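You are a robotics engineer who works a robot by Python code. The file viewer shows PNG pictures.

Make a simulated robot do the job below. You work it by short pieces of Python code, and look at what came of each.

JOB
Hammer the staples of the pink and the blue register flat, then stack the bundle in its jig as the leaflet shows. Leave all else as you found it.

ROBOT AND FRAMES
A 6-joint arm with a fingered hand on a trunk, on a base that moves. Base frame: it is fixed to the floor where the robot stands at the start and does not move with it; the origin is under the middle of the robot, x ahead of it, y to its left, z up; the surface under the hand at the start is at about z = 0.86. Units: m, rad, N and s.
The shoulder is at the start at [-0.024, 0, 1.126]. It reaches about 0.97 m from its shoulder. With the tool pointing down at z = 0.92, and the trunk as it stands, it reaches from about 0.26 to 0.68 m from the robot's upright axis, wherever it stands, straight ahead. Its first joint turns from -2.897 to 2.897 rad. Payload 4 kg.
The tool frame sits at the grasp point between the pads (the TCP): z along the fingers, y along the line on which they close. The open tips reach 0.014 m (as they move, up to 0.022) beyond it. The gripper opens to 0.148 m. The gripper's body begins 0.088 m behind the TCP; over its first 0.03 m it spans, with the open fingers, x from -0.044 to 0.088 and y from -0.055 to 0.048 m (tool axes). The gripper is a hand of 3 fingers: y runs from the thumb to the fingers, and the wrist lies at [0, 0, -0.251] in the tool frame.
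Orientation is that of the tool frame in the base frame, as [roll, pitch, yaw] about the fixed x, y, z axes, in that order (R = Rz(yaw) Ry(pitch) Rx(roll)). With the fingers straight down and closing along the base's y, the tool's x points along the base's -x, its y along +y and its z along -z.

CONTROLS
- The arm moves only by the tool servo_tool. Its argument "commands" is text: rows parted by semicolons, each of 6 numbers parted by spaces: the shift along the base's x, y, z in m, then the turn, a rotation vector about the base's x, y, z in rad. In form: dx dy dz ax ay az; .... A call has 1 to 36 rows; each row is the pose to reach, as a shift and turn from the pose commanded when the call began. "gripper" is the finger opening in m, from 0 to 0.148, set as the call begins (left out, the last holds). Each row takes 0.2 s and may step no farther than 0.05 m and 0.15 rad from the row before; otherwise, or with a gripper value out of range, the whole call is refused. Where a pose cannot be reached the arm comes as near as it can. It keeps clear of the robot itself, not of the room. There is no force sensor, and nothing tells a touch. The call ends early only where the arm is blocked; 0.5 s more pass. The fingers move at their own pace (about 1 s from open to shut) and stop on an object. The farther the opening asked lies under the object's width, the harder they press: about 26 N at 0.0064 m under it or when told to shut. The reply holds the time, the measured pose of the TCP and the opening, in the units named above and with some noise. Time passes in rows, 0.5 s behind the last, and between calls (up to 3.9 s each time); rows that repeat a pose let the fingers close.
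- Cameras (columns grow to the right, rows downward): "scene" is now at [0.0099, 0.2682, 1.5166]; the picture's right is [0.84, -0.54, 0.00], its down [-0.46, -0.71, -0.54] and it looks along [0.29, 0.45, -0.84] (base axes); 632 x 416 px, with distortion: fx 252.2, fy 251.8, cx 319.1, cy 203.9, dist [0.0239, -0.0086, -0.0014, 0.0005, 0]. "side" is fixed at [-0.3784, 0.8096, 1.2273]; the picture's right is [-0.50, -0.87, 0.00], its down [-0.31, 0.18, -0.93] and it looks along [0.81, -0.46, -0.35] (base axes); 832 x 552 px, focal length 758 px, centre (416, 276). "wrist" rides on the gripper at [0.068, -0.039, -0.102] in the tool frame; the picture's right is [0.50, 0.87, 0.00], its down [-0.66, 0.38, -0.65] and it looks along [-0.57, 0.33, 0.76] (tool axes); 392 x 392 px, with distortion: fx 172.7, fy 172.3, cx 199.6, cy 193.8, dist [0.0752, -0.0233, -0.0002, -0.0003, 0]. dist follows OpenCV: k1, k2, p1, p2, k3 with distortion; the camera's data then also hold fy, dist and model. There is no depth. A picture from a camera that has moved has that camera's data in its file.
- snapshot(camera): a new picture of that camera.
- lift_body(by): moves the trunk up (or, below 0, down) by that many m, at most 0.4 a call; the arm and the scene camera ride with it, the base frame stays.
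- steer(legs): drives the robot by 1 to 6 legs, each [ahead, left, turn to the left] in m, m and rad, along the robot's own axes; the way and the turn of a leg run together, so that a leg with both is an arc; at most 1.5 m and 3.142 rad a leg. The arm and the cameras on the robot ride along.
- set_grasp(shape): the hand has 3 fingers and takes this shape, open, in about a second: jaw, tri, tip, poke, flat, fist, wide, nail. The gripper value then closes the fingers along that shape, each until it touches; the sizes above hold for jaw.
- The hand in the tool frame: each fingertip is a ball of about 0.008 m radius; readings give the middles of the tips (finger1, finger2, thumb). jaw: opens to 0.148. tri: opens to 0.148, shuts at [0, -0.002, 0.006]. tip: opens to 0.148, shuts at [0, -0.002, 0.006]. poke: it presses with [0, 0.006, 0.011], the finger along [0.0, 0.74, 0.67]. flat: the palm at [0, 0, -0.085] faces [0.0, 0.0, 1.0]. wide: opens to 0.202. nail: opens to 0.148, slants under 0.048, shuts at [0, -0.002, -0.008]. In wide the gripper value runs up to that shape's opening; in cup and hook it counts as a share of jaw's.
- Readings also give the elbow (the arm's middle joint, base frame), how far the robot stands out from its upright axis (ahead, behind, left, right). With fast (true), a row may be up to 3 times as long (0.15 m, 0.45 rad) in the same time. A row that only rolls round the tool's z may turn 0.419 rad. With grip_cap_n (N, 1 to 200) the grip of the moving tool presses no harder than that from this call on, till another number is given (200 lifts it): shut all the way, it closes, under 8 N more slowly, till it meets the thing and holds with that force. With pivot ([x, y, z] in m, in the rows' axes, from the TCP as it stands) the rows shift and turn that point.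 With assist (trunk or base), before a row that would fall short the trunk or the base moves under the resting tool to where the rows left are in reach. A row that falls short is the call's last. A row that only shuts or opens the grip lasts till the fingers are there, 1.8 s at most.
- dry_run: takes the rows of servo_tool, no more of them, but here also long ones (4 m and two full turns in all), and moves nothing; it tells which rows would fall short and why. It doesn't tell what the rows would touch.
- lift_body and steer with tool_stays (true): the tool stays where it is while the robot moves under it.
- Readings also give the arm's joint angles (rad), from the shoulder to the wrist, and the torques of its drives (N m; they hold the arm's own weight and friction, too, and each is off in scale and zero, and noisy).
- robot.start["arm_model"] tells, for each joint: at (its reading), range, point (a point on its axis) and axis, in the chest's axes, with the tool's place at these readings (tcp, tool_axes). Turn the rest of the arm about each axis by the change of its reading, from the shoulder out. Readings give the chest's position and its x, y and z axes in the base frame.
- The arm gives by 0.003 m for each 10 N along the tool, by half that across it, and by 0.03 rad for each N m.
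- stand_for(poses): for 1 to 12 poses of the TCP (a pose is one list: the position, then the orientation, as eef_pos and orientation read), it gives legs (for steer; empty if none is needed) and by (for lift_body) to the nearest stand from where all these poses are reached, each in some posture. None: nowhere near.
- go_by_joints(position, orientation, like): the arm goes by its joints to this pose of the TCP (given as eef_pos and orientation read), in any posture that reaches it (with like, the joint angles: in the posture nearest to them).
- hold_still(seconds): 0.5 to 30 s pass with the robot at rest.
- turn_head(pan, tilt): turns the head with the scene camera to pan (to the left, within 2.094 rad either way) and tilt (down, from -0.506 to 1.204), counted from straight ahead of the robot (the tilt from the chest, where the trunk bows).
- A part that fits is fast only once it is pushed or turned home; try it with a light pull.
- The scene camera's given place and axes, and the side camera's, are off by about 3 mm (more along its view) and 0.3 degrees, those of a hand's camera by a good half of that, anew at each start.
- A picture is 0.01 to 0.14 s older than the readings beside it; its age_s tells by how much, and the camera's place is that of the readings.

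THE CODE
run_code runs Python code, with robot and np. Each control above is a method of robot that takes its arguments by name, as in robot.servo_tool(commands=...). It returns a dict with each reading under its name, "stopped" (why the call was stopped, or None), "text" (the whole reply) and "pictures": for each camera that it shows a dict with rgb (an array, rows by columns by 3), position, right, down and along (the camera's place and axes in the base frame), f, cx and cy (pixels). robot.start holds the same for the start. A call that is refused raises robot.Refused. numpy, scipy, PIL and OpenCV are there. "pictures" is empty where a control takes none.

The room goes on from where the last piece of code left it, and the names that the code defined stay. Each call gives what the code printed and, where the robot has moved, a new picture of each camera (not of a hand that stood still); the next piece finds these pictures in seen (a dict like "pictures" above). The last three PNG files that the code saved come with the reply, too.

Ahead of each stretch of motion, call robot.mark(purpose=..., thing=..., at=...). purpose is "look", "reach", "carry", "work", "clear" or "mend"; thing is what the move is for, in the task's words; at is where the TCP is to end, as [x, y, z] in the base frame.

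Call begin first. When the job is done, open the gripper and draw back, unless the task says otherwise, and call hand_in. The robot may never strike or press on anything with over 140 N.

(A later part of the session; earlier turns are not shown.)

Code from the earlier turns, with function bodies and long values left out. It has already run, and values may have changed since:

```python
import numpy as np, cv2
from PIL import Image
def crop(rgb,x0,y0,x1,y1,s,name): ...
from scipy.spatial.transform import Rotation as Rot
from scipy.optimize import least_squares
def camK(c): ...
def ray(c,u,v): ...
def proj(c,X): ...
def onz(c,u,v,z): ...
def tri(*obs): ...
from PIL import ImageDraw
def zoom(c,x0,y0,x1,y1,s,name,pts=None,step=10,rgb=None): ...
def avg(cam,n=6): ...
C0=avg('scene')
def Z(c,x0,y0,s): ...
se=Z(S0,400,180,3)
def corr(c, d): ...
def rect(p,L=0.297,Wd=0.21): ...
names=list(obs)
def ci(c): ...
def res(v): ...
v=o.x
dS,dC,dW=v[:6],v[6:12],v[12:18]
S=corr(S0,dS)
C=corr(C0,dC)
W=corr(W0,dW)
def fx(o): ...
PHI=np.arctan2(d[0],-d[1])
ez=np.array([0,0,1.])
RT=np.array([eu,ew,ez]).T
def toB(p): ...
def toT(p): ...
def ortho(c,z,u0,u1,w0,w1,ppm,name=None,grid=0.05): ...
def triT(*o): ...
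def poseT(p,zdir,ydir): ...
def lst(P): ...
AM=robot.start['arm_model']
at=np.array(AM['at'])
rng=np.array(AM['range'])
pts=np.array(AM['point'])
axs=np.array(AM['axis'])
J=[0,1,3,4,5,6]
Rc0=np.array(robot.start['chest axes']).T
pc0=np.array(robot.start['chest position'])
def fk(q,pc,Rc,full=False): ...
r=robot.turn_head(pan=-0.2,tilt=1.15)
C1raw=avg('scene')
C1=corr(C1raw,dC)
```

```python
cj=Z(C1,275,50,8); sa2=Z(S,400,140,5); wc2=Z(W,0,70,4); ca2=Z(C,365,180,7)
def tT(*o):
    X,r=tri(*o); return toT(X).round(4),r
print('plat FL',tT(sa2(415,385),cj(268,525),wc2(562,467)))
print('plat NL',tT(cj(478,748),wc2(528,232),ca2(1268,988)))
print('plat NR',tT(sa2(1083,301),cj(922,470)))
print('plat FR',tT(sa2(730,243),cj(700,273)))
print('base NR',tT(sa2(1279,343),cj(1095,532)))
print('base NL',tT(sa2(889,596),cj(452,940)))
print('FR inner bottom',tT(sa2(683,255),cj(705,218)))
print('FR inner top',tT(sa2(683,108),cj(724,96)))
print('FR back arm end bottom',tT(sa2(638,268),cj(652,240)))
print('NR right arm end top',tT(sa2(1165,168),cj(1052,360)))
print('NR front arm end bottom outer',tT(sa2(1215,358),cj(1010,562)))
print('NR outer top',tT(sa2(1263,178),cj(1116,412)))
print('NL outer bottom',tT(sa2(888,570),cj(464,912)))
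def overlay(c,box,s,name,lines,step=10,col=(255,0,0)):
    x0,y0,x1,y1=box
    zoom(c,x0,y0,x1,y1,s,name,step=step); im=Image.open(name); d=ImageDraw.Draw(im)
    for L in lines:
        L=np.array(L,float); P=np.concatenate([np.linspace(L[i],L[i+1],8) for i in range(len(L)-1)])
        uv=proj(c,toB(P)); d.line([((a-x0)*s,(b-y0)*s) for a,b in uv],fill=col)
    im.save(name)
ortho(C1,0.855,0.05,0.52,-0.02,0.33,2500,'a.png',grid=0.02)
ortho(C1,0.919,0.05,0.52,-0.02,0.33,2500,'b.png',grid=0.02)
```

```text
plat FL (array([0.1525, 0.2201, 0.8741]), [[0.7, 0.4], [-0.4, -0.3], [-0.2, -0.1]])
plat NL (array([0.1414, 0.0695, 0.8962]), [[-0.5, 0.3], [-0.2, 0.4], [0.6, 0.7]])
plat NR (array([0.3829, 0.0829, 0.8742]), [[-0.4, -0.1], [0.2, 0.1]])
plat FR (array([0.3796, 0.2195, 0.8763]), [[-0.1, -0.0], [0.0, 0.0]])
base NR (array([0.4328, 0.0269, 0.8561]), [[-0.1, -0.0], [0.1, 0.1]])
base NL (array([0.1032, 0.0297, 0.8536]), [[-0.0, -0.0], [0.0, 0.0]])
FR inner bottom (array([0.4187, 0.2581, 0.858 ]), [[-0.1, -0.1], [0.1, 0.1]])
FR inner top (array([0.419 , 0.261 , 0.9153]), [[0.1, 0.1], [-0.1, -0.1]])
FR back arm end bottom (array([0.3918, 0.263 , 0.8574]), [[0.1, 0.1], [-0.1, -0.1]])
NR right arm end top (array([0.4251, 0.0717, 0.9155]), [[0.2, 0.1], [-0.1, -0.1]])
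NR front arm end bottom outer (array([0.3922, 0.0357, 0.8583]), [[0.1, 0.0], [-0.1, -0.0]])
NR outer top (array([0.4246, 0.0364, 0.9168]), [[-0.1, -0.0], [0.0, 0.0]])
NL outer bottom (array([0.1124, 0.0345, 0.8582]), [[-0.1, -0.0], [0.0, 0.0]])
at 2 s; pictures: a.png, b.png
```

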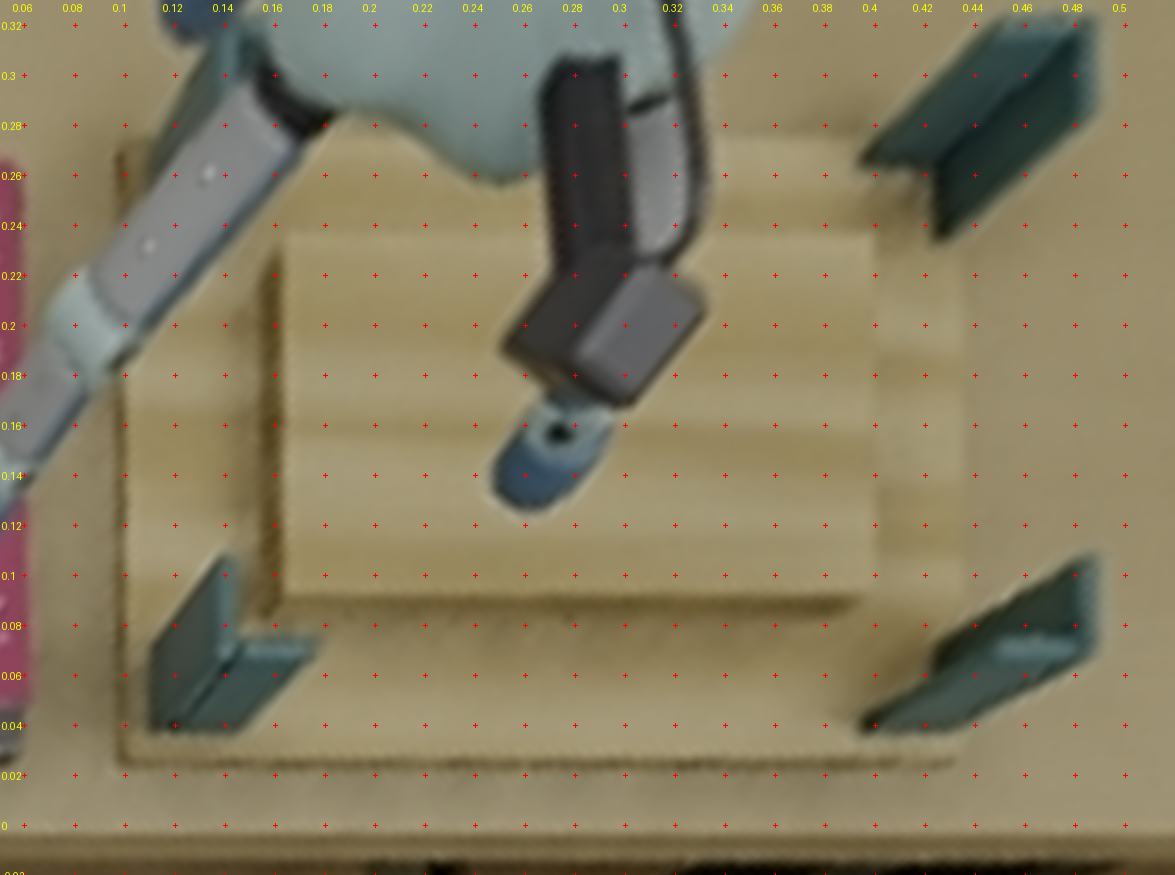

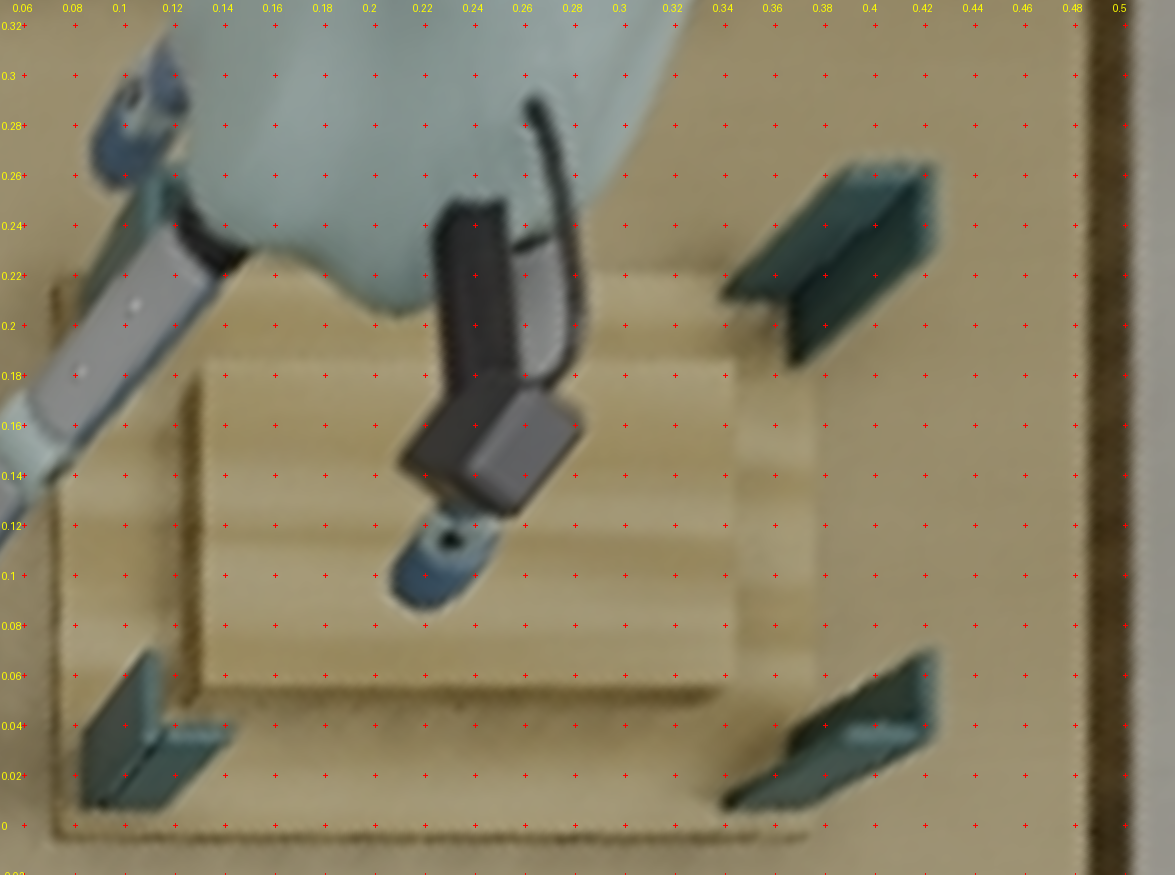

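```python
from scipy.spatial.transform import Slerp
LAST={'r':r}
def upd(r): LAST['r']=r; return r
def now():
    r=LAST['r']; return np.array(r['eef_pos'],float),Rot.from_euler('xyz',r['orientation']).as_matrix()
def Rz(a): return Rot.from_rotvec([0,0,a]).as_matrix()
def rows_txt(poses,ref):
    return '; '.join(' '.join('%.5f'%x for x in np.r_[p-ref[0],Rot.from_matrix(R@ref[1].T).as_rotvec()]) for p,R in poses)
def base_now():
    x,y,h=LAST['r']['robot x, y, heading']; return np.array([x,y,0.]),h
def as_if(poses,stand):
    # poses as they would lie for the robot at stand (u,w,heading offset), mapped to where it stands now
    b=toB([stand[0],stand[1],0]);h=PHI+stand[2]; b0,h0=base_now(); M=Rz(h0-h)
    return [(b0+M@(p-b),M@R) for p,R in poses]
def dry(poses,stand=None):
    if stand is not None: poses=as_if(poses,stand)
    return robot.dry_run(commands=rows_txt(poses,now()))['text']
def chest(stand=None):
    r=LAST['r']; pc=np.array(r['chest position']);Rc=np.array(r['chest axes']).T
    if stand is not None:
        b=toB([stand[0],stand[1],0]);h=PHI+stand[2]; b0,h0=base_now(); M=Rz(h-h0); pc=b+M@(pc-b0);Rc=M@Rc
    return pc,Rc
def ik(P,q0,stand=None):
    pc,Rc=chest(stand)
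    def f(x):
        q=np.zeros(7);q[J]=x;p,R=fk(q,pc,Rc); return np.r_[(p-P[0])*3,Rot.from_matrix(R@P[1].T).as_rotvec(),1e-3*(x-np.array(q0)[J])]
    o=least_squares(f,np.clip(np.array(q0)[J],rng[J,0]+1e-3,rng[J,1]-1e-3),bounds=(rng[J,0],rng[J,1])); q=np.zeros(7);q[J]=o.x
    return q,np.abs(o.fun[:6]).max()
def side(p,yaw,pitch,roll=0):
    # hand nearly level, two fingers below, thumb above; yaw from +w (ccw), pitch down, degrees
    a,b=np.radians([yaw,pitch]); f=np.array([-np.sin(a),np.cos(a),0])
    P=poseT(p,f*np.cos(b)-ez*np.sin(b),-ez*np.cos(b)-f*np.sin(b))
    return P[0],P[1]@Rz(np.radians(roll))
def interp(keys,ds=0.045,da=0.135):
    out=[]
    for A,B in zip(keys[:-1],keys[1:]):
        rv=Rot.from_matrix(B[1]@A[1].T).as_rotvec()
        n=max(1,int(np.ceil(max(np.linalg.norm(B[0]-A[0])/ds,np.linalg.norm(rv)/da))))
        for i in range(1,n+1): out.append((A[0]+(B[0]-A[0])*i/n,Rot.from_rotvec(rv*i/n).as_matrix()@A[1]))
    return out
def trace(keys,q0,stand=None,every=3):
    q=np.array(q0,float);L=interp(keys)
    for i,P in enumerate(L):
        q,e=ik(P,q,stand)
        if i%every==0 or i==len(L)-1 or e>2e-3: print(i,toT(P[0]).round(3),q[J].round(2),round(e,4))
    return q
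H=(-0.27,-0.195,0)
G=poseT([-0.234,0.455,0.866],[0.12,0,-1],[1,0,0]); G1=(G[0]+[0,0,0.1],G[1])
b=toB([H[0],H[1],0]); p0,R0=now(); start=(b+Rz(PHI)@p0,Rz(PHI)@R0)
mid=poseT([-0.3,0.35,1.03],[0,0,-1],[0,1,0])
keys=[start,mid,G1,G,G1,side([-0.03,0.2,1.02],-85,12),side([0.04,0.15,0.92],-85,12),side([0.04,0.0,0.92],-85,12)]
q=trace(keys,at,H)
print(dry(keys[1:],H))
```

```text
0 [-0.41   0.2    1.099] [-0.35  0.09  1.85 -0.05  1.07 -1.07] 0.0
3 [-0.38   0.241  1.08 ] [-0.25  0.19  1.78 -0.04  1.05 -0.78] 0.0
6 [-0.35   0.282  1.061] [-0.17  0.29  1.68 -0.03  1.05 -0.48] 0.0
9 [-0.32   0.323  1.043] [-0.1   0.4   1.55 -0.01  1.06 -0.16] 0.0
12 [-0.294  0.359  1.025] [-0.05  0.5   1.43 -0.02  1.07  0.19] 0.0
15 [-0.278  0.385  1.009] [-0.03  0.58  1.34 -0.05  1.07  0.57] 0.0
18 [-0.262  0.411  0.993] [-0.01  0.67  1.22 -0.08  1.1   0.97] 0.0
21 [-0.245  0.438  0.977] [ 0.    0.78  1.06 -0.11  1.16  1.35] 0.0
24 [-0.234  0.455  0.933] [ 0.01  0.9   0.95 -0.13  1.16  1.61] 0.0
27 [-0.234  0.455  0.899] [ 0.01  0.94  0.97 -0.13  1.1   1.62] 0.0
30 [-0.225  0.444  0.968] [ 0.02  0.75  1.13 -0.13  1.04  1.71] 0.0
33 [-0.199  0.411  0.975] [ 0.06  0.53  1.58 -0.25  0.59  2.12] 0.0
36 [-0.172  0.377  0.982] [ 0.07  0.4   1.89 -0.84  0.3   3.  ] 0.0145
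37 [-0.163  0.366  0.985] [ 0.11  0.37  1.91 -0.77  0.27  3.  ] 0.08
38 [-0.154  0.355  0.987] [ 0.16  0.33  1.94 -0.71  0.22  3.  ] 0.136
39 [-0.145  0.344  0.989] [ 0.21  0.29  1.98 -0.64  0.16  3.  ] 0.1797
40 [-0.136  0.333  0.992] [ 0.27  0.26  2.04 -0.57  0.08  3.  ] 0.2078
42 [-0.119  0.311  0.997] [ 0.01  0.36  2.26  1.02 -0.76  1.89] 0.0
45 [-0.092  0.278  1.004] [-0.03  0.43  2.3   1.12 -1.03  2.25] 0.0
48 [-0.065  0.244  1.011] [-0.05  0.49  2.28  1.29 -1.22  2.54] 0.0
51 [-0.039  0.211  1.018] [-0.02  0.54  2.21  1.49 -1.33  2.78] 0.0
54 [0.017 0.167 0.953] [ 0.11  0.69  2.21  1.42 -1.32  3.  ] 0.0294
55 [0.04 0.15 0.92] [ 0.18  0.76  2.17  1.38 -1.3   3.  ] 0.0685
56 [0.04  0.113 0.92 ] [ 0.19  0.72  2.25  1.38 -1.28  3.  ] 0.1075
57 [0.04  0.075 0.92 ] [ 0.22  0.67  2.33  1.38 -1.27  3.  ] 0.1452
58 [0.04  0.038 0.92 ] [ 0.25  0.62  2.41  1.36 -1.24  3.  ] 0.1809
59 [0.04 0.   0.92] [ 0.28  0.55  2.5   1.34 -1.22  3.  ] 0.2136
would fall short: row 2, 3, 4, 5, 7 (row 2: joint 6 at its end (1 is at the shoulder); short by 0.05 m and 1.658 rad; no clear posture reaches the last pose from here; it does with the base 0.0 m ahead and 0.1 to the left; it does with the tool turned by [-0.262, -0.017, 0.0] rad about the base axes; with assist the robot looks for a place from which the rows are in reach)
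fingertips at the last pose, as now bent (base frame): [[0.124, -0.316, 0.879], [0.265, -0.304, 0.879], [0.197, -0.335, 0.999]]
at 2 s; pictures: scene, wrist, side
```

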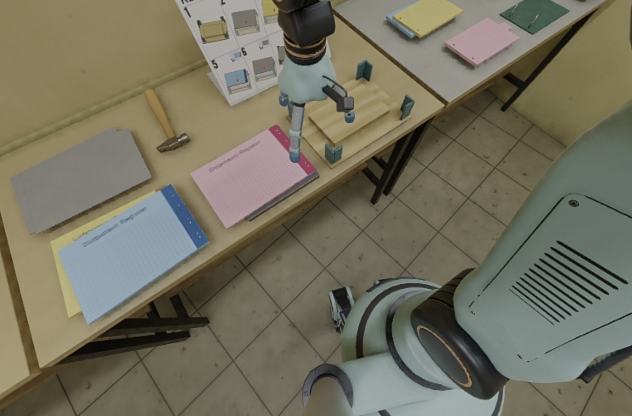

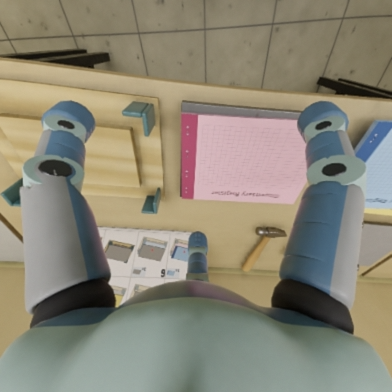

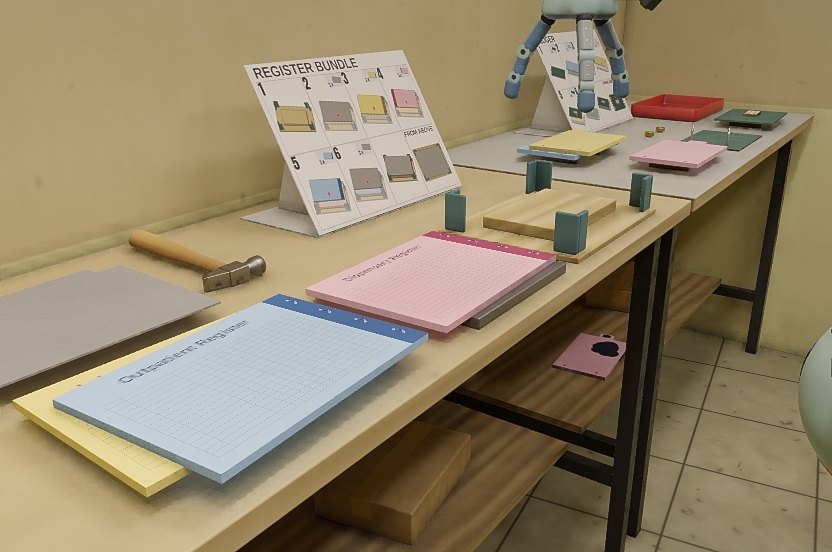

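```python
def jpath(qa,qb,n,stand=None):
    pc,Rc=chest(stand); return [fk(np.array(qa)+(np.array(qb)-np.array(qa))*i/n,pc,Rc) for i in range(1,n+1)]
for H in [(-0.36,-0.19,0),(-0.42,-0.19,0),(-0.40,-0.2,0)]:
    G=poseT([-0.234,0.453,0.866],[0.12,0,-1],[1,0,0]); G1=(G[0]+[0,0,0.1],G[1])
    qg,e=ik(G,[0,.9,0,1,0,1.1,1.6],H); qg1,e1=ik(G1,qg,H); print(H,qg[J].round(2),e,e1)
    Ks=[side([0.04,0.15,1.02],-90,10),side([0.04,0.15,0.915],-90,10),side([0.04,0.0,0.915],-90,10),side([0.04,0.0,1.02],-90,10)]
    qs=[]
    for K in Ks:
        q,e=ik(K,[0.3,.6,0,2.2,-1.8,1.3,.2],H); qs.append(q); print('  ',q[J].round(2),round(e,4))
    q1,_=ik(poseT([-0.3,0.33,1.03],[0,0,-1],[0,1,0]),[0,.4,0,1.5,0,1.1,0],H)
    jp=jpath(qg1,qs[0],4,H); print([toT(p).round(2).tolist() for p,R in jp])
    print(dry([poseT([-0.3,0.33,1.03],[0,0,-1],[0,1,0]),G1,G,G1]+jp+Ks[1:],H))
```

```text
(-0.36, -0.19, 0) [ 0.15  0.99  0.97 -0.12  1.03  1.49] 1.3485891969811092e-07 3.005982124689566e-07
   [ 0.4   0.57  2.19 -1.9   1.26 -0.23] 0.0
   [ 0.38  0.86  2.09 -1.94  1.33 -0.04] 0.0
   [ 0.58  0.88  2.47 -2.2   1.52  0.31] 0.0
   [ 0.61  0.51  2.57 -2.18  1.36  0.08] 0.0196
[[-0.11, 0.34, 0.95], [-0.02, 0.24, 0.97], [0.03, 0.18, 1.01], [0.04, 0.15, 1.02]]
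would fall short: row 2, 3, 4, 5, 11 (row 2: joint 6 at its end (1 is at the shoulder); short by 0.059 m and 1.815 rad; the last pose is in reach with the trunk moved by -0.1 m; with assist the robot looks for a place from which the rows are in reach)
fingertips at the last pose, as now bent (base frame): [[0.119, -0.401, 0.979], [0.261, -0.401, 0.979], [0.19, -0.423, 1.1]]
(-0.42, -0.19, 0) [ 0.23  1.03  0.88 -0.1   1.07  1.39] 5.241520097953867e-07 3.4657861656223393e-07
   [ 0.53  0.61  2.1  -2.01  1.19 -0.26] 0.0
   [ 0.51  0.89  2.   -2.05  1.27 -0.09] 0.0
   [ 0.74  0.88  2.36 -2.35  1.47  0.21] 0.0
   [ 0.77  0.53  2.48 -2.35  1.3   0.04] 0.0
[[-0.11, 0.33, 0.95], [-0.01, 0.24, 0.98], [0.04, 0.18, 1.02], [0.04, 0.15, 1.02]]
would fall short: row 2, 3, 4, 5 (row 2: joint 6 at its end (1 is at the shoulder); short by 0.062 m and 1.902 rad; another posture of the arm reaches the last pose; with assist the robot looks for a place from which the rows are in reach)
fingertips at the last pose, as now bent (base frame): [[0.119, -0.461, 0.979], [0.261, -0.461, 0.979], [0.19, -0.483, 1.1]]
(-0.4, -0.2, 0) [ 0.2   1.06  0.84 -0.1   1.1   1.42] 7.634674026313348e-07 3.6840891540536115e-07
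   [ 0.47  0.61  2.1  -1.96  1.21 -0.27] 0.0
   [ 0.46  0.88  2.01 -2.    1.29 -0.1 ] 0.0
   [ 0.67  0.87  2.38 -2.28  1.47  0.22] 0.0
   [ 0.7   0.52  2.5  -2.28  1.32  0.04] 0.0
[[-0.11, 0.34, 0.95], [-0.02, 0.24, 0.98], [0.03, 0.18, 1.01], [0.04, 0.15, 1.02]]
would fall short: row 2, 3, 4, 5 (row 2: joint 6 at its end (1 is at the shoulder); short by 0.061 m and 1.868 rad; another posture of the arm reaches the last pose; with assist the robot looks for a place from which the rows are in reach)
fingertips at the last pose, as now bent (base frame): [[0.129, -0.441, 0.979], [0.271, -0.441, 0.979], [0.2, -0.463, 1.1]]
at 2 s; pictures: scene, wrist, side
```

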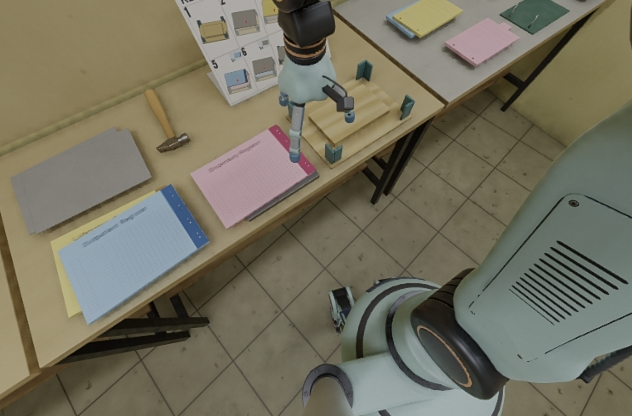

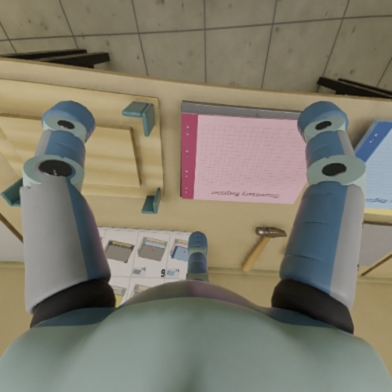

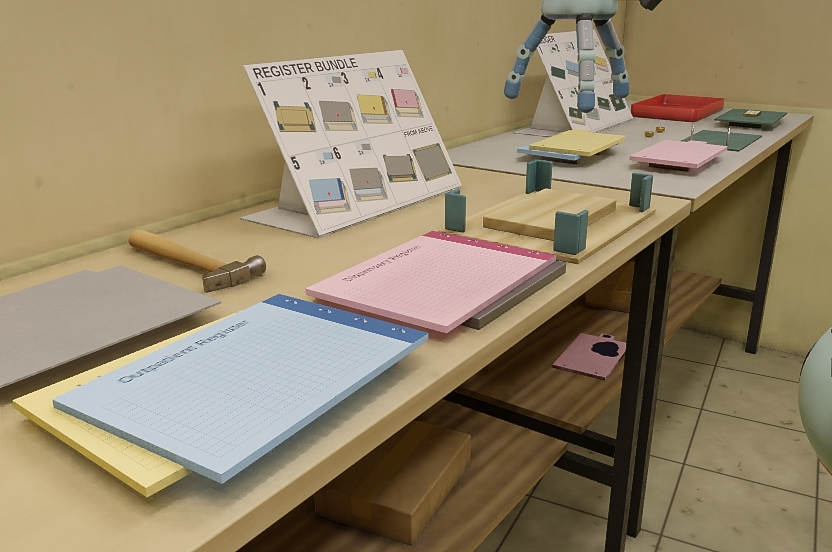

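```python
def rows_txt(poses,ref):
    out=[];prev=np.zeros(3)
    for p,R in poses:
        rv=Rot.from_matrix(R@ref[1].T).as_rotvec(); a=np.linalg.norm(rv)
        if a>1e-6:
            c=[rv*(1+2*np.pi*k/a) for k in(-1,0,1)]; rv=min(c,key=lambda x:np.linalg.norm(x-prev))
        prev=rv; out.append(' '.join('%.5f'%x for x in np.r_[p-ref[0],rv]))
    return '; '.join(out)
H=(-0.40,-0.2,0)
t=dry([poseT([-0.3,0.33,1.03],[0,0,-1],[0,1,0]),poseT([-0.25,0.42,0.99],[0,0,-1],[1,1,0]),G1,G],H); print(t)
def leg_to(stand):
    b0,h0=base_now(); b=toB([stand[0],stand[1],0]); th=PHI+stand[2]-h0
    d=(Rz(-h0)@(b-b0))[:2]
    if abs(th)>1e-4:
        V=np.array([[np.sin(th),-(1-np.cos(th))],[1-np.cos(th),np.sin(th)]])/th; d=np.linalg.solve(V,d)
    return [round(float(d[0]),4),round(float(d[1]),4),round(float(th),4)]
def status():
    r=LAST['r'];p,R=now();b,h=base_now()
    print('t',r['time'],'stopped',r['stopped'],'| TCP',toT(p).round(4),'z',(RT.T@R[:,2]).round(3),'y',(RT.T@R[:,1]).round(3),'| grip',r['gripper_width'],r['fingertips'])
    print('  base',toT(b)[:2].round(3),round(h-PHI,3),'q',r['joint angles'],'tau',r['joint torques'],'chest z',r['chest position'][2])
print(leg_to(H))
if 'short' not in t:
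    robot.mark(purpose="reach",thing="hammer",at=[float(x) for x in G[0]])
    upd(robot.steer(legs=[leg_to(H)])); status()
    upd(robot.turn_head(pan=-0.3,tilt=0.85)); status()
```

```text
every row is in reach
fingertips at the last pose, as now bent (base frame): [[0.724, -0.21, 0.865], [0.582, -0.21, 0.865], [0.653, -0.088, 0.851]]
[0.0987, 0.4353, 0.4337]
t 6.0 stopped None | TCP [-0.5522  0.1819  1.1059] z [ 0.002  0.    -1.   ] y [-1.    -0.004 -0.002] | grip 0.1478 [[0.071, 0.0411, 0.0061], [-0.0709, 0.0407, 0.0061], [0.0001, -0.0817, 0.0057]]
  base [-0.404 -0.197] 0.006 q [-0.379, 0.07, 0.0, 1.868, -0.056, 1.082, -1.168] tau [0.31, -11.45, -0.19, -7.62, 0.0, -0.05, -0.05] chest z 1.1292
t 7.2 stopped None | TCP [-0.5517  0.1834  1.1061] z [ 0.001  0.    -1.   ] y [-1.    -0.004 -0.001] | grip 0.1478 [[0.071, 0.0411, 0.0061], [-0.0709, 0.0407, 0.0061], [0.0001, -0.0817, 0.0057]]
  base [-0.404 -0.197] 0.006 q [-0.379, 0.07, 0.0, 1.869, -0.056, 1.08, -1.169] tau [-0.12, -11.38, -0.22, -7.55, -0.1, -0.03, 0.03] chest z 1.1287
at 7 s; pictures: scene, wrist, side
```

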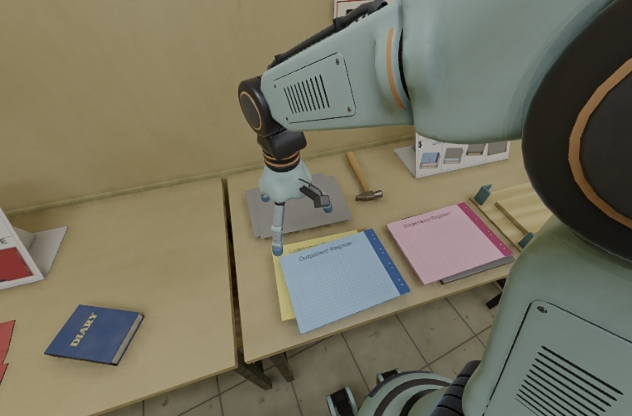

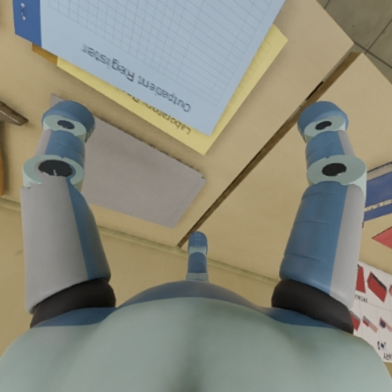

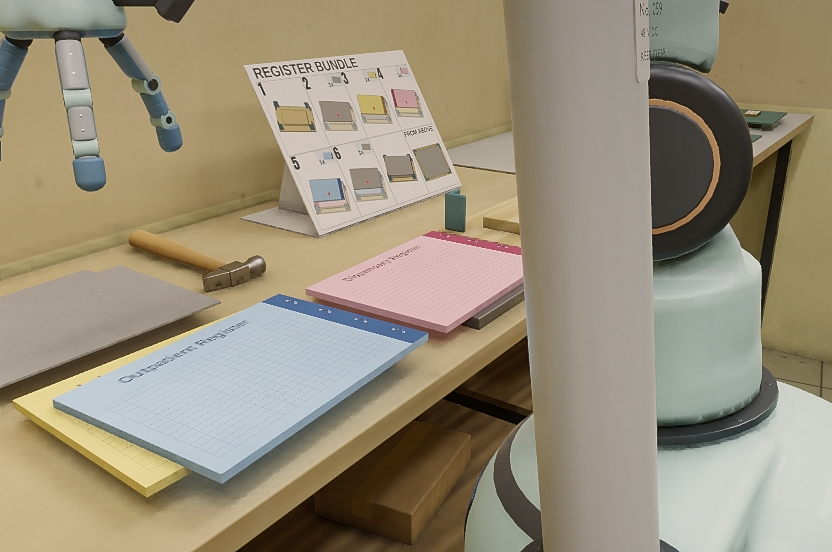

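```python
C2=corr(avg('scene'),dC); W2=corr(avg('wrist'),dW); S2=corr(avg('side'),dS)
OBJ={n:v[20+4*j:24+4*j].copy() for j,n in enumerate(names)}
def outline(p):
    R=rect(p); return toT([R[k] for k in('NL','NR','FR','FL','NL')])
L=[outline(p) for p in OBJ.values()]
overlay(C2,(230,140,540,345),4,'a.png',L,step=20)
overlay(W2,(0,0,392,260),3,'b.png',L,step=20)
ortho(C2,0.848,-1.4,-0.1,-0.1,0.7,1000,'c.png')
```

```text
at 7 s; pictures: a.png, b.png, c.png
```

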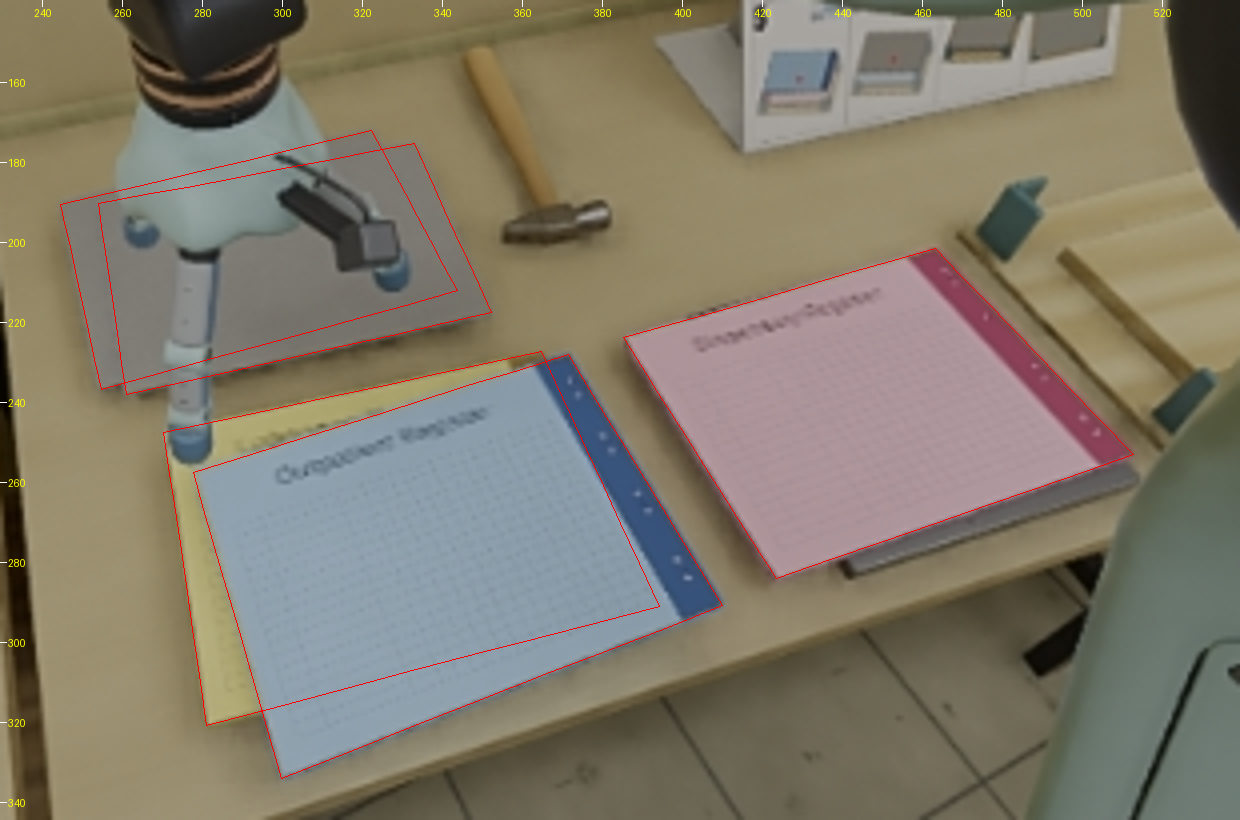

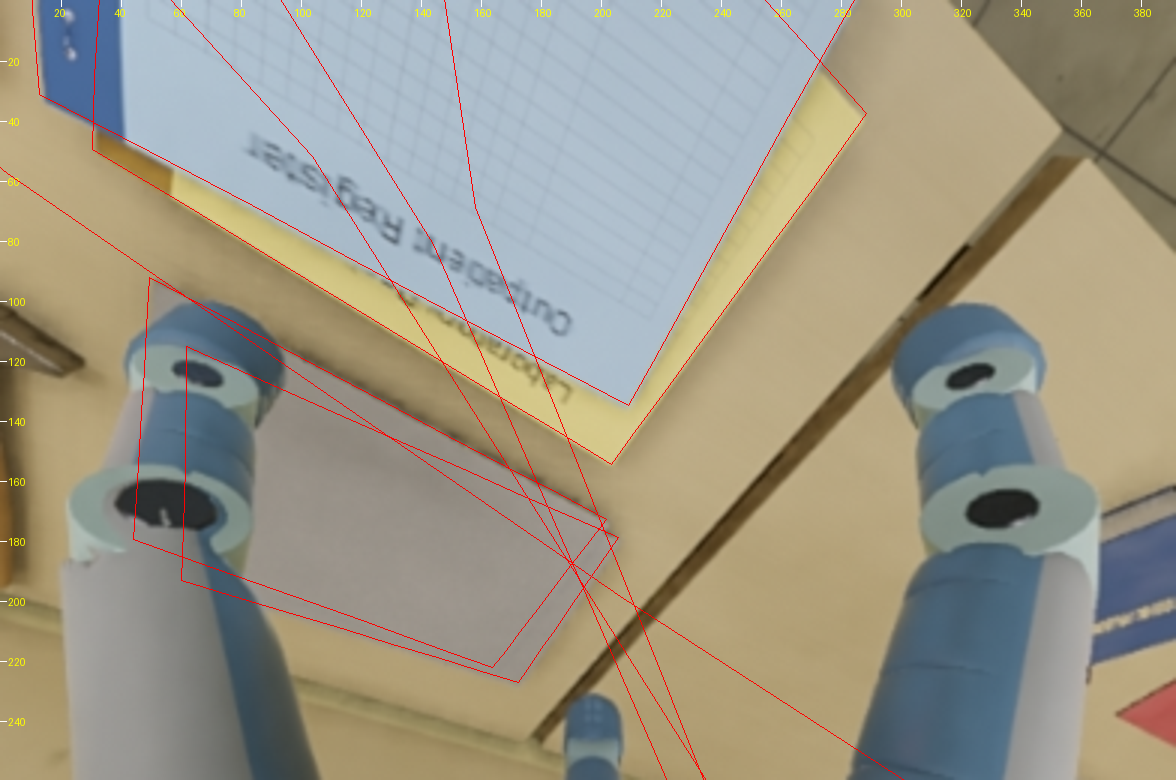

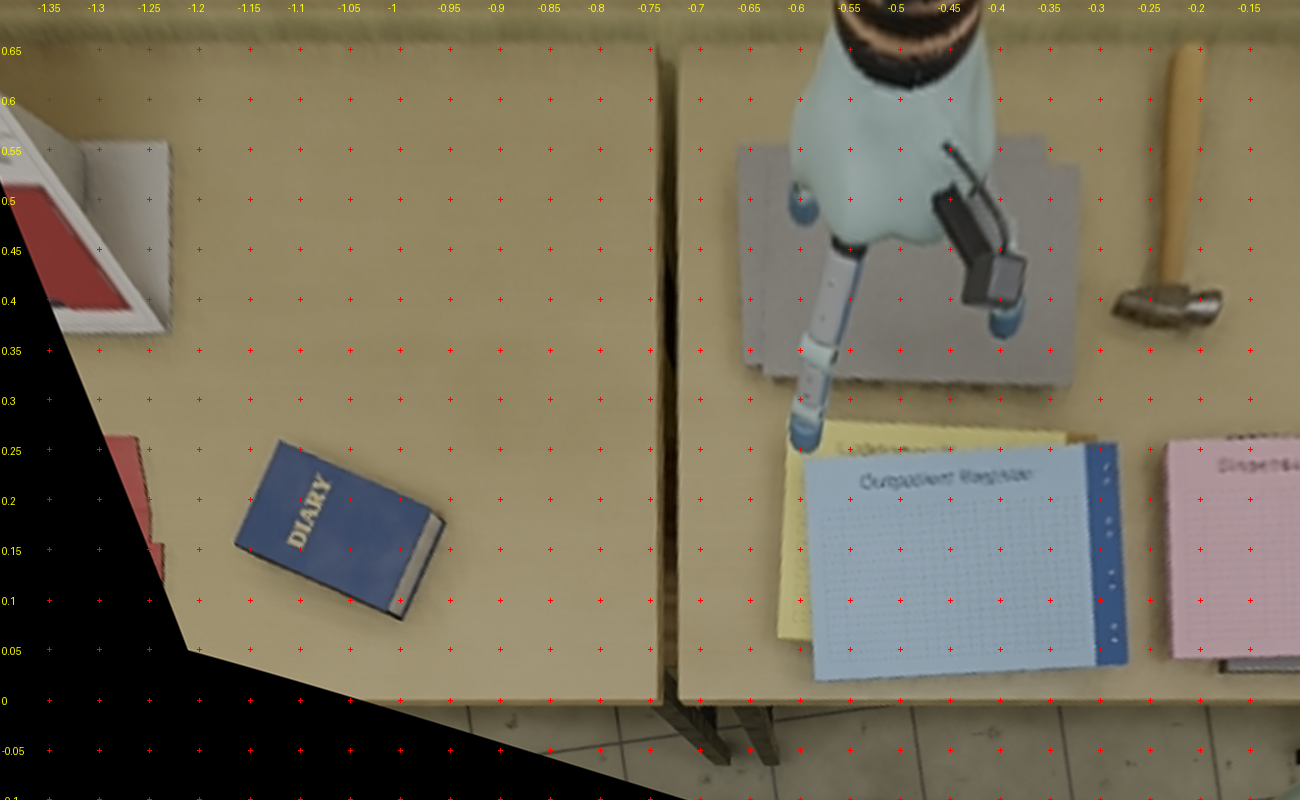

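```python
from scipy.ndimage import gaussian_filter1d
def flow(keys,ds=0.042,da=0.135,sm=0.8,ease=True):
    # smooth path through the key poses, resampled into rows
    D=[keys[0]]+interp(keys,ds/10,da/10)
    P=np.array([d[0] for d in D]); Q=np.array([Rot.from_matrix(d[1]).as_quat() for d in D])
    for i in range(1,len(Q)):
        if Q[i]@Q[i-1]<0: Q[i]*=-1
    X=np.c_[P,Q]
    if sm>0 and len(X)>4:
        n=min(len(X)-1,int(40*sm)); Xp=np.r_[2*X[0]-X[n:0:-1],X,2*X[-1]-X[-2:-n-2:-1]]
        X=gaussian_filter1d(Xp,10*sm,axis=0)[n:-n]; X[0]=np.r_[P[0],Q[0]];X[-1]=np.r_[P[-1],Q[-1]]
    Rs=Rot.from_quat(X[:,3:])
    c=np.r_[0,np.cumsum(np.maximum(np.linalg.norm(np.diff(X[:,:3],axis=0),axis=1)/ds,(Rs[1:]*Rs[:-1].inv()).magnitude()/da)+1e-9)]
    if ease and c[-1]>1.5:
        n=int(np.ceil(c[-1]+1.0)); w=np.ones(n); w[0]=.55;w[-1]=.45
    else: n=max(1,int(np.ceil(c[-1]))); w=np.ones(n)
    s=np.cumsum(w)/w.sum()*c[-1]; s[-1]=c[-1]; s=np.minimum(s,c[-1])
    sl=Slerp(c,Rs)
    return [(np.array([np.interp(a,c,X[:,k]) for k in range(3)]),sl(a).as_matrix()) for a in s]
CMD={'P':None}
def run(rows,ref=None,check=True,**kw):
    ref=now() if ref is None else ref
    while rows:
        part,rows=rows[:36],rows[36:]
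        txt=rows_txt(part,ref)
        if check:
            t=robot.dry_run(commands=txt)['text']
            if 'every row is in reach' not in t: print('NOT RUN:',t); return None
        r=upd(robot.servo_tool(commands=txt,**kw)); ref=part[-1]; CMD['P']=ref
        if r['stopped']: print(r['text']); break
    status(); return r
def go(keys,ref=None,ds=0.042,da=0.135,sm=0.8,**kw):
    ref=now() if ref is None else ref
    return run(flow([ref]+keys,ds,da,sm),ref,**kw)
def mk(purpose,thing,P): robot.mark(purpose=purpose,thing=thing,at=[round(float(x),4) for x in P[0]])
al=np.radians(8); hy=np.radians(3.9)
fdir=np.array([np.cos(hy),-np.sin(hy),0]); hdir=np.array([np.sin(hy),np.cos(hy),0])
def hampose(hc,up=0.0):
    zd=fdir*np.sin(al)-ez*np.cos(al); yd=fdir*np.cos(al)+ez*np.sin(al)
    p=np.array(hc)+yd*0.0065-zd*(0.009+up)
    return poseT(p,zd,yd)
HC=np.array([-0.234,0.453,0.862])
G1=hampose(HC,0.07)
mk("reach","hammer",hampose(HC))
go([poseT([-0.38,0.33,1.04],[0.04,0,-1],[0,1,0]),G1],gripper=0.06)
```

```text
t 12.7 stopped None | TCP [-0.2381  0.4522  0.9402] z [ 0.136 -0.011 -0.991] y [ 0.988 -0.067  0.136] | grip 0.0594 [[0.0339, 0.0189, 0.0053], [-0.0326, 0.0185, 0.0068], [-0.0004, -0.0381, 0.0058]]
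  base [-0.404 -0.197] 0.006 q [0.197, 0.97, 0.0, 0.792, -0.115, 1.237, 1.485] tau [1.53, -24.81, -0.2, -7.77, -0.14, -0.16, -0.08] chest z 1.1287
at 13 s; pictures: scene, wrist, side
```

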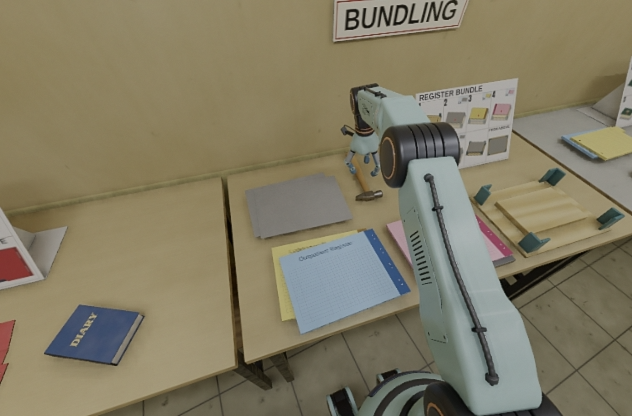

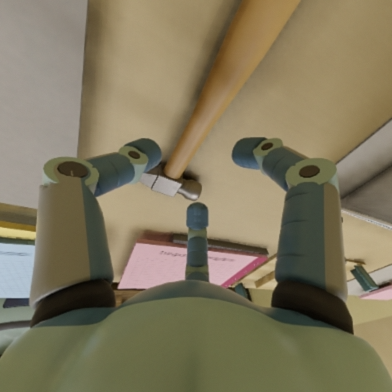

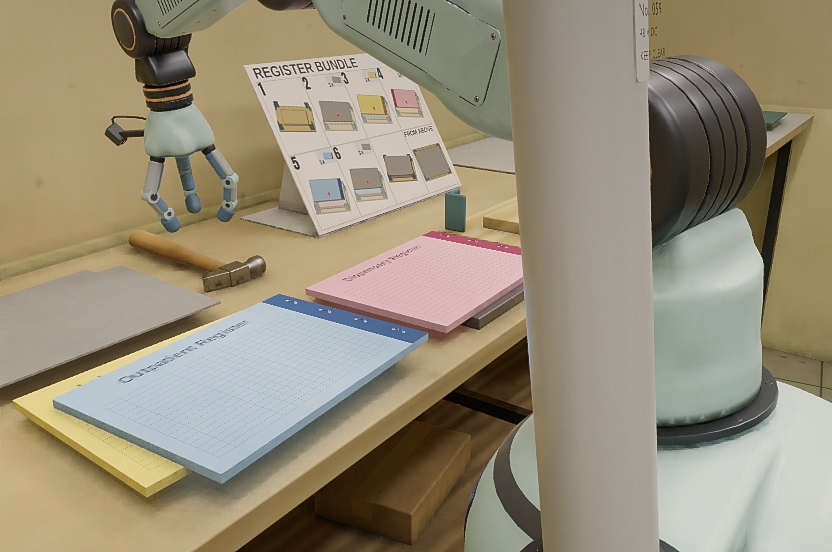

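```python
S3=corr(avg('side'),dS); W3=corr(avg('wrist'),dW); C3=corr(avg('scene'),dC)
zoom(S3,100,90,280,300,6,'a.png')
hl=[[HC+hdir*t for t in(-0.07,0.18)],[HC-hdir*0.07+fdir*t for t in(-0.05,0.046)]]
overlay(W3,(40,0,360,300),4,'b.png',hl,step=20)
overlay(S3,(115,215,285,305),7,'c.png',hl)
```

```text
at 13 s; pictures: a.png, b.png, c.png
```

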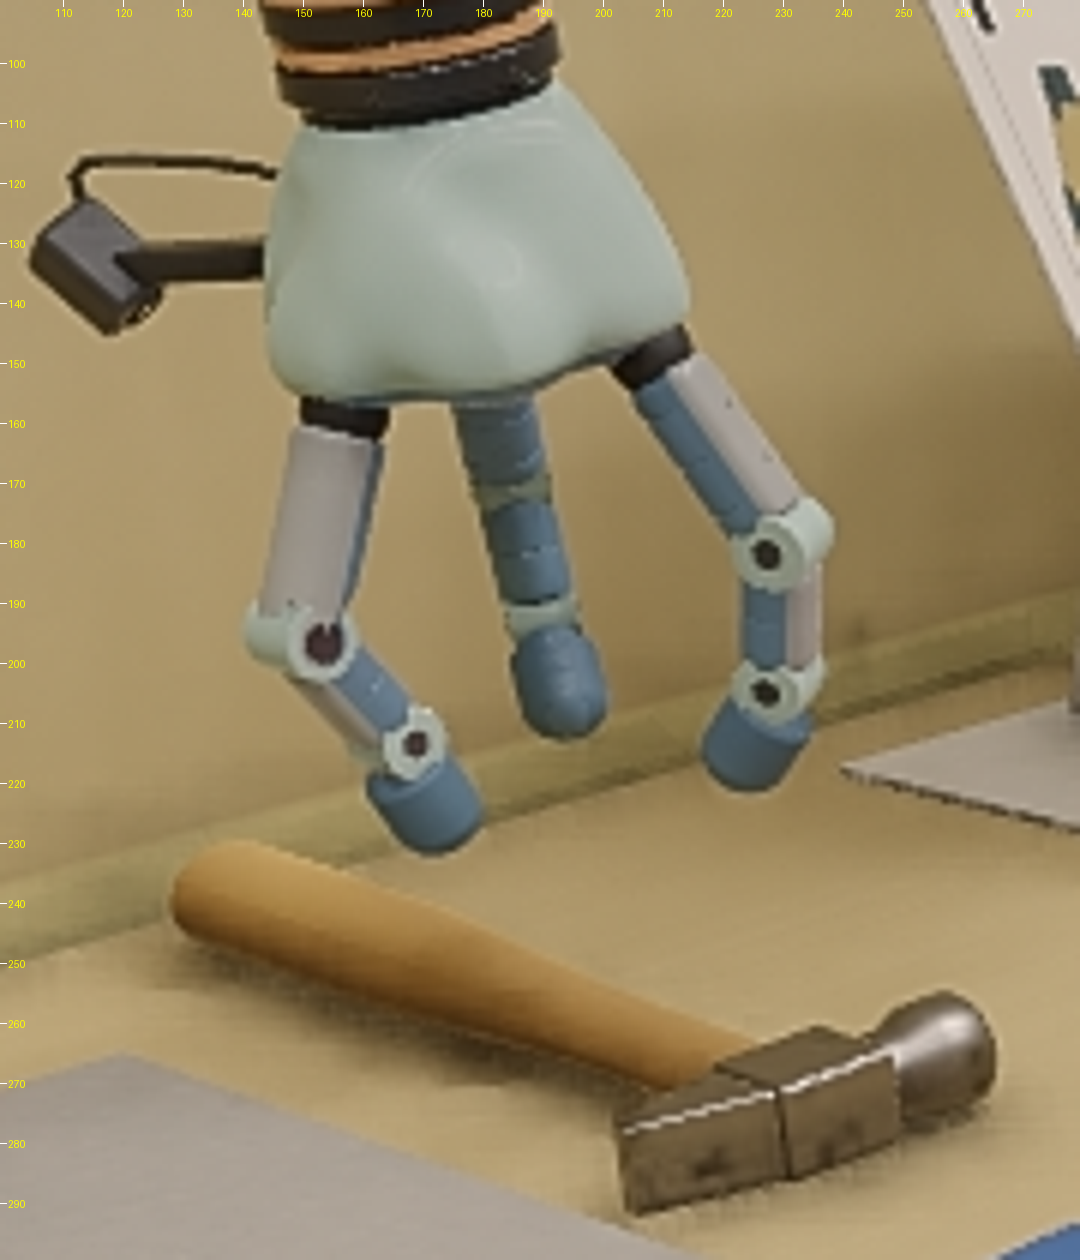

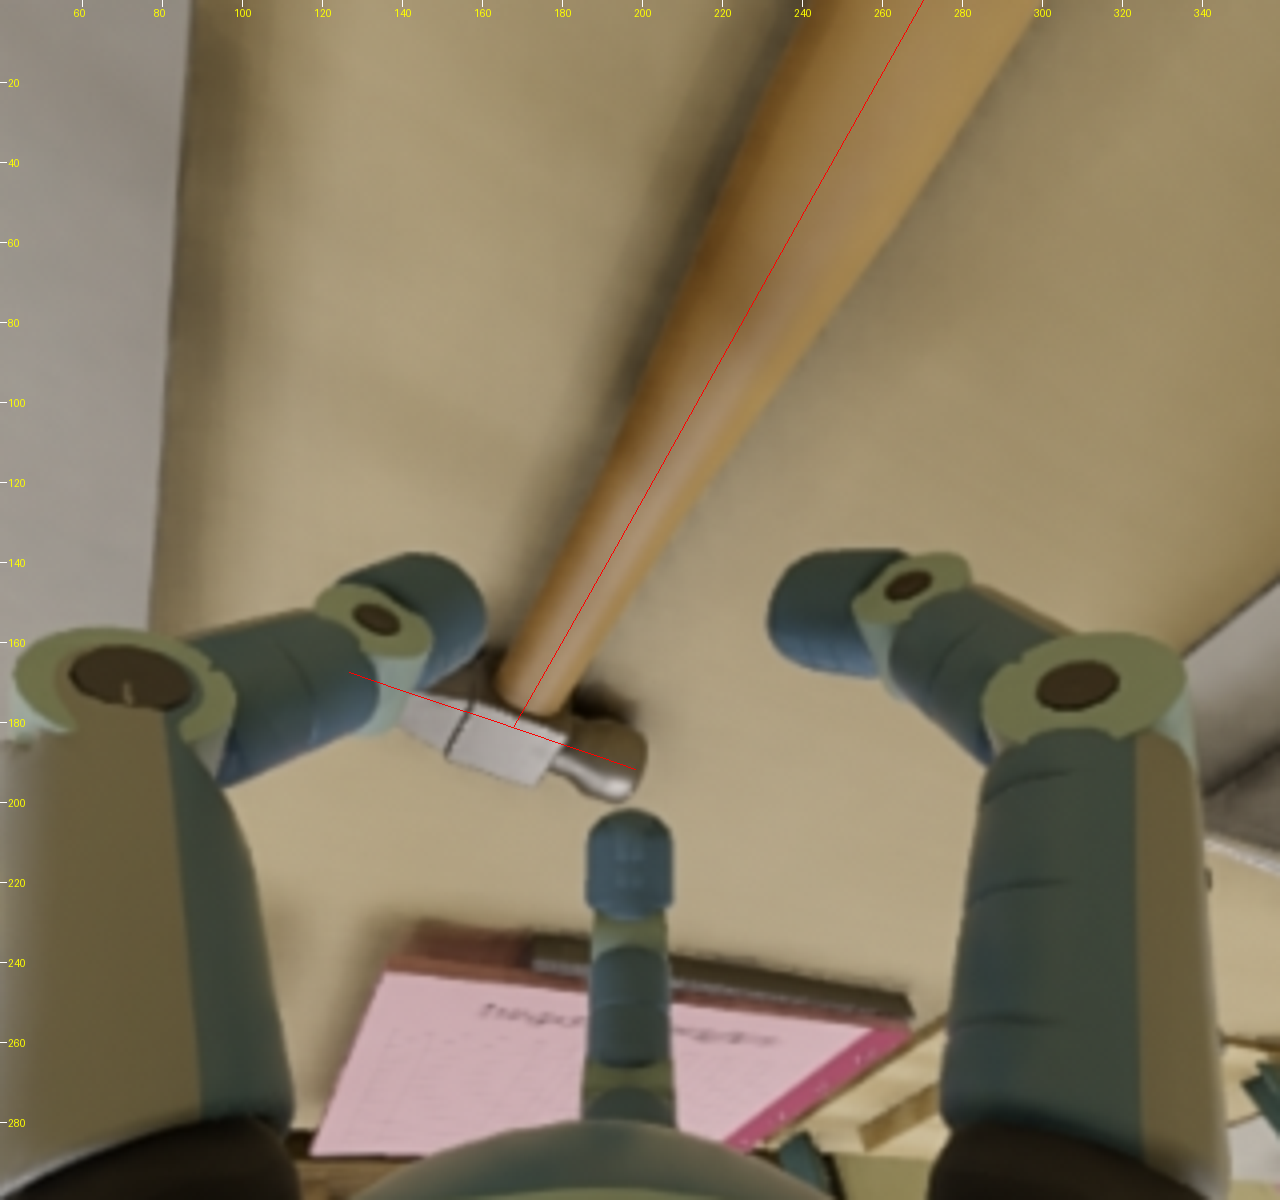

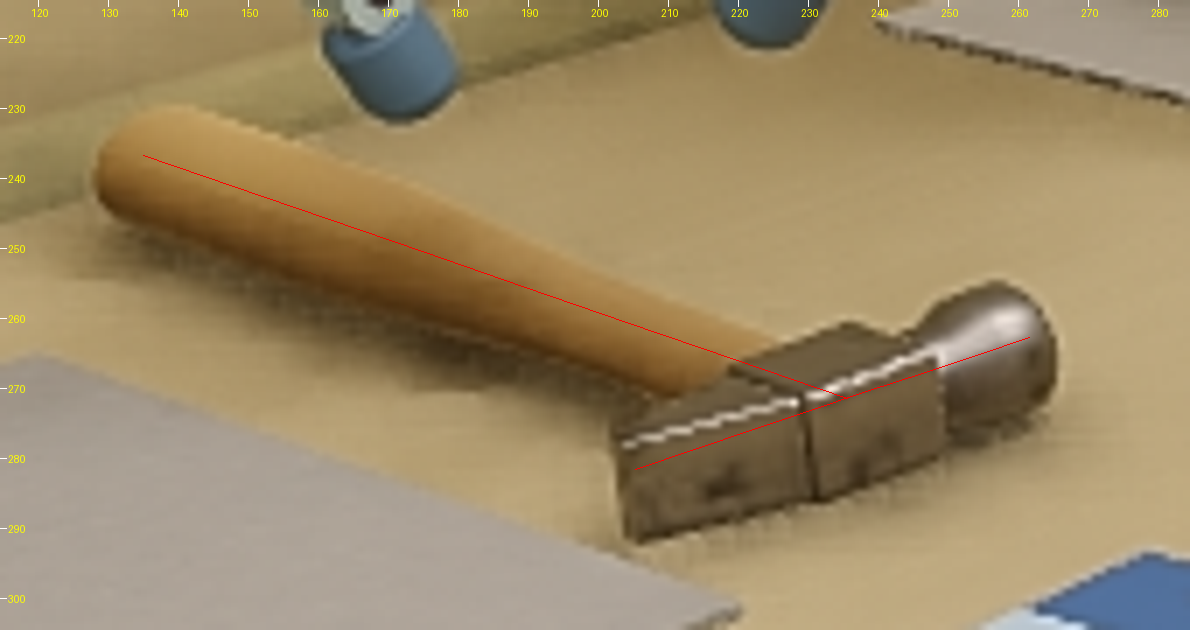

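```python
def in_tool(c,P):
    c2=dict(c); p,R=P
    c2['position']=R.T@(np.array(c['position'])-p)
    for k in('right','down','along'): c2[k]=R.T@np.array(c[k])
    return c2
def on_plane(c,u,v,n,d):
    p,r=ray(c,u,v); n=np.array(n,float); return p+r*(d-p@n)/(r@n)
P3=now(); Wt=in_tool(W3,P3); St=in_tool(S3,P3)
print(Wt['position'])
w3=Z(Wt,40,0,4); s3=Z(St,100,90,6); w0=Z(Wt,0,70,4)
for off in (0.008,0.009,0.010):
  print('off',off)
  print(' W3 thumb PIP,DIP',[on_plane(*w3(*q),[1,0,0],off).round(4) for q in[(130,678),(376,620)]])
  print(' S3 thumb PIP,DIP',[on_plane(*s3(*q),[1,0,0],-off).round(4) for q in[(323,643),(417,742)]])
  print(' W0 thumb PIP,DIP',[on_plane(*w0(*q),[1,0,0],off).round(4) for q in[(222,393),(264,218)]])
print('base',on_plane(*s3(345,410),[1,0,0],0))
```

```text
[ 0.0680313  -0.03881536 -0.10061324]
off 0.008
 W3 thumb PIP,DIP [array([ 0.008 , -0.0634, -0.0398]), array([ 0.008 , -0.0469, -0.0119])]
 S3 thumb PIP,DIP [array([-0.008 , -0.0642, -0.0418]), array([-0.008 , -0.0482, -0.0126])]
 W0 thumb PIP,DIP [array([ 0.008 , -0.0678, -0.0424]), array([ 0.008 , -0.0793, -0.0124])]
off 0.009
 W3 thumb PIP,DIP [array([ 0.009 , -0.063 , -0.0408]), array([ 0.009 , -0.0468, -0.0133])]
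 S3 thumb PIP,DIP [array([-0.009 , -0.0648, -0.0422]), array([-0.009 , -0.0487, -0.013 ])]
 W0 thumb PIP,DIP [array([ 0.009 , -0.0673, -0.0434]), array([ 0.009 , -0.0786, -0.0139])]
off 0.01
 W3 thumb PIP,DIP [array([ 0.01  , -0.0626, -0.0419]), array([ 0.01  , -0.0466, -0.0148])]
 S3 thumb PIP,DIP [array([-0.01  , -0.0654, -0.0425]), array([-0.01  , -0.0493, -0.0134])]
 W0 thumb PIP,DIP [array([ 0.01  , -0.0668, -0.0444]), array([ 0.01  , -0.0779, -0.0154])]
base [-1.11022302e-16 -4.07063895e-02 -8.63204170e-02]
at 13 s; pictures: none, as the robot has not moved
```

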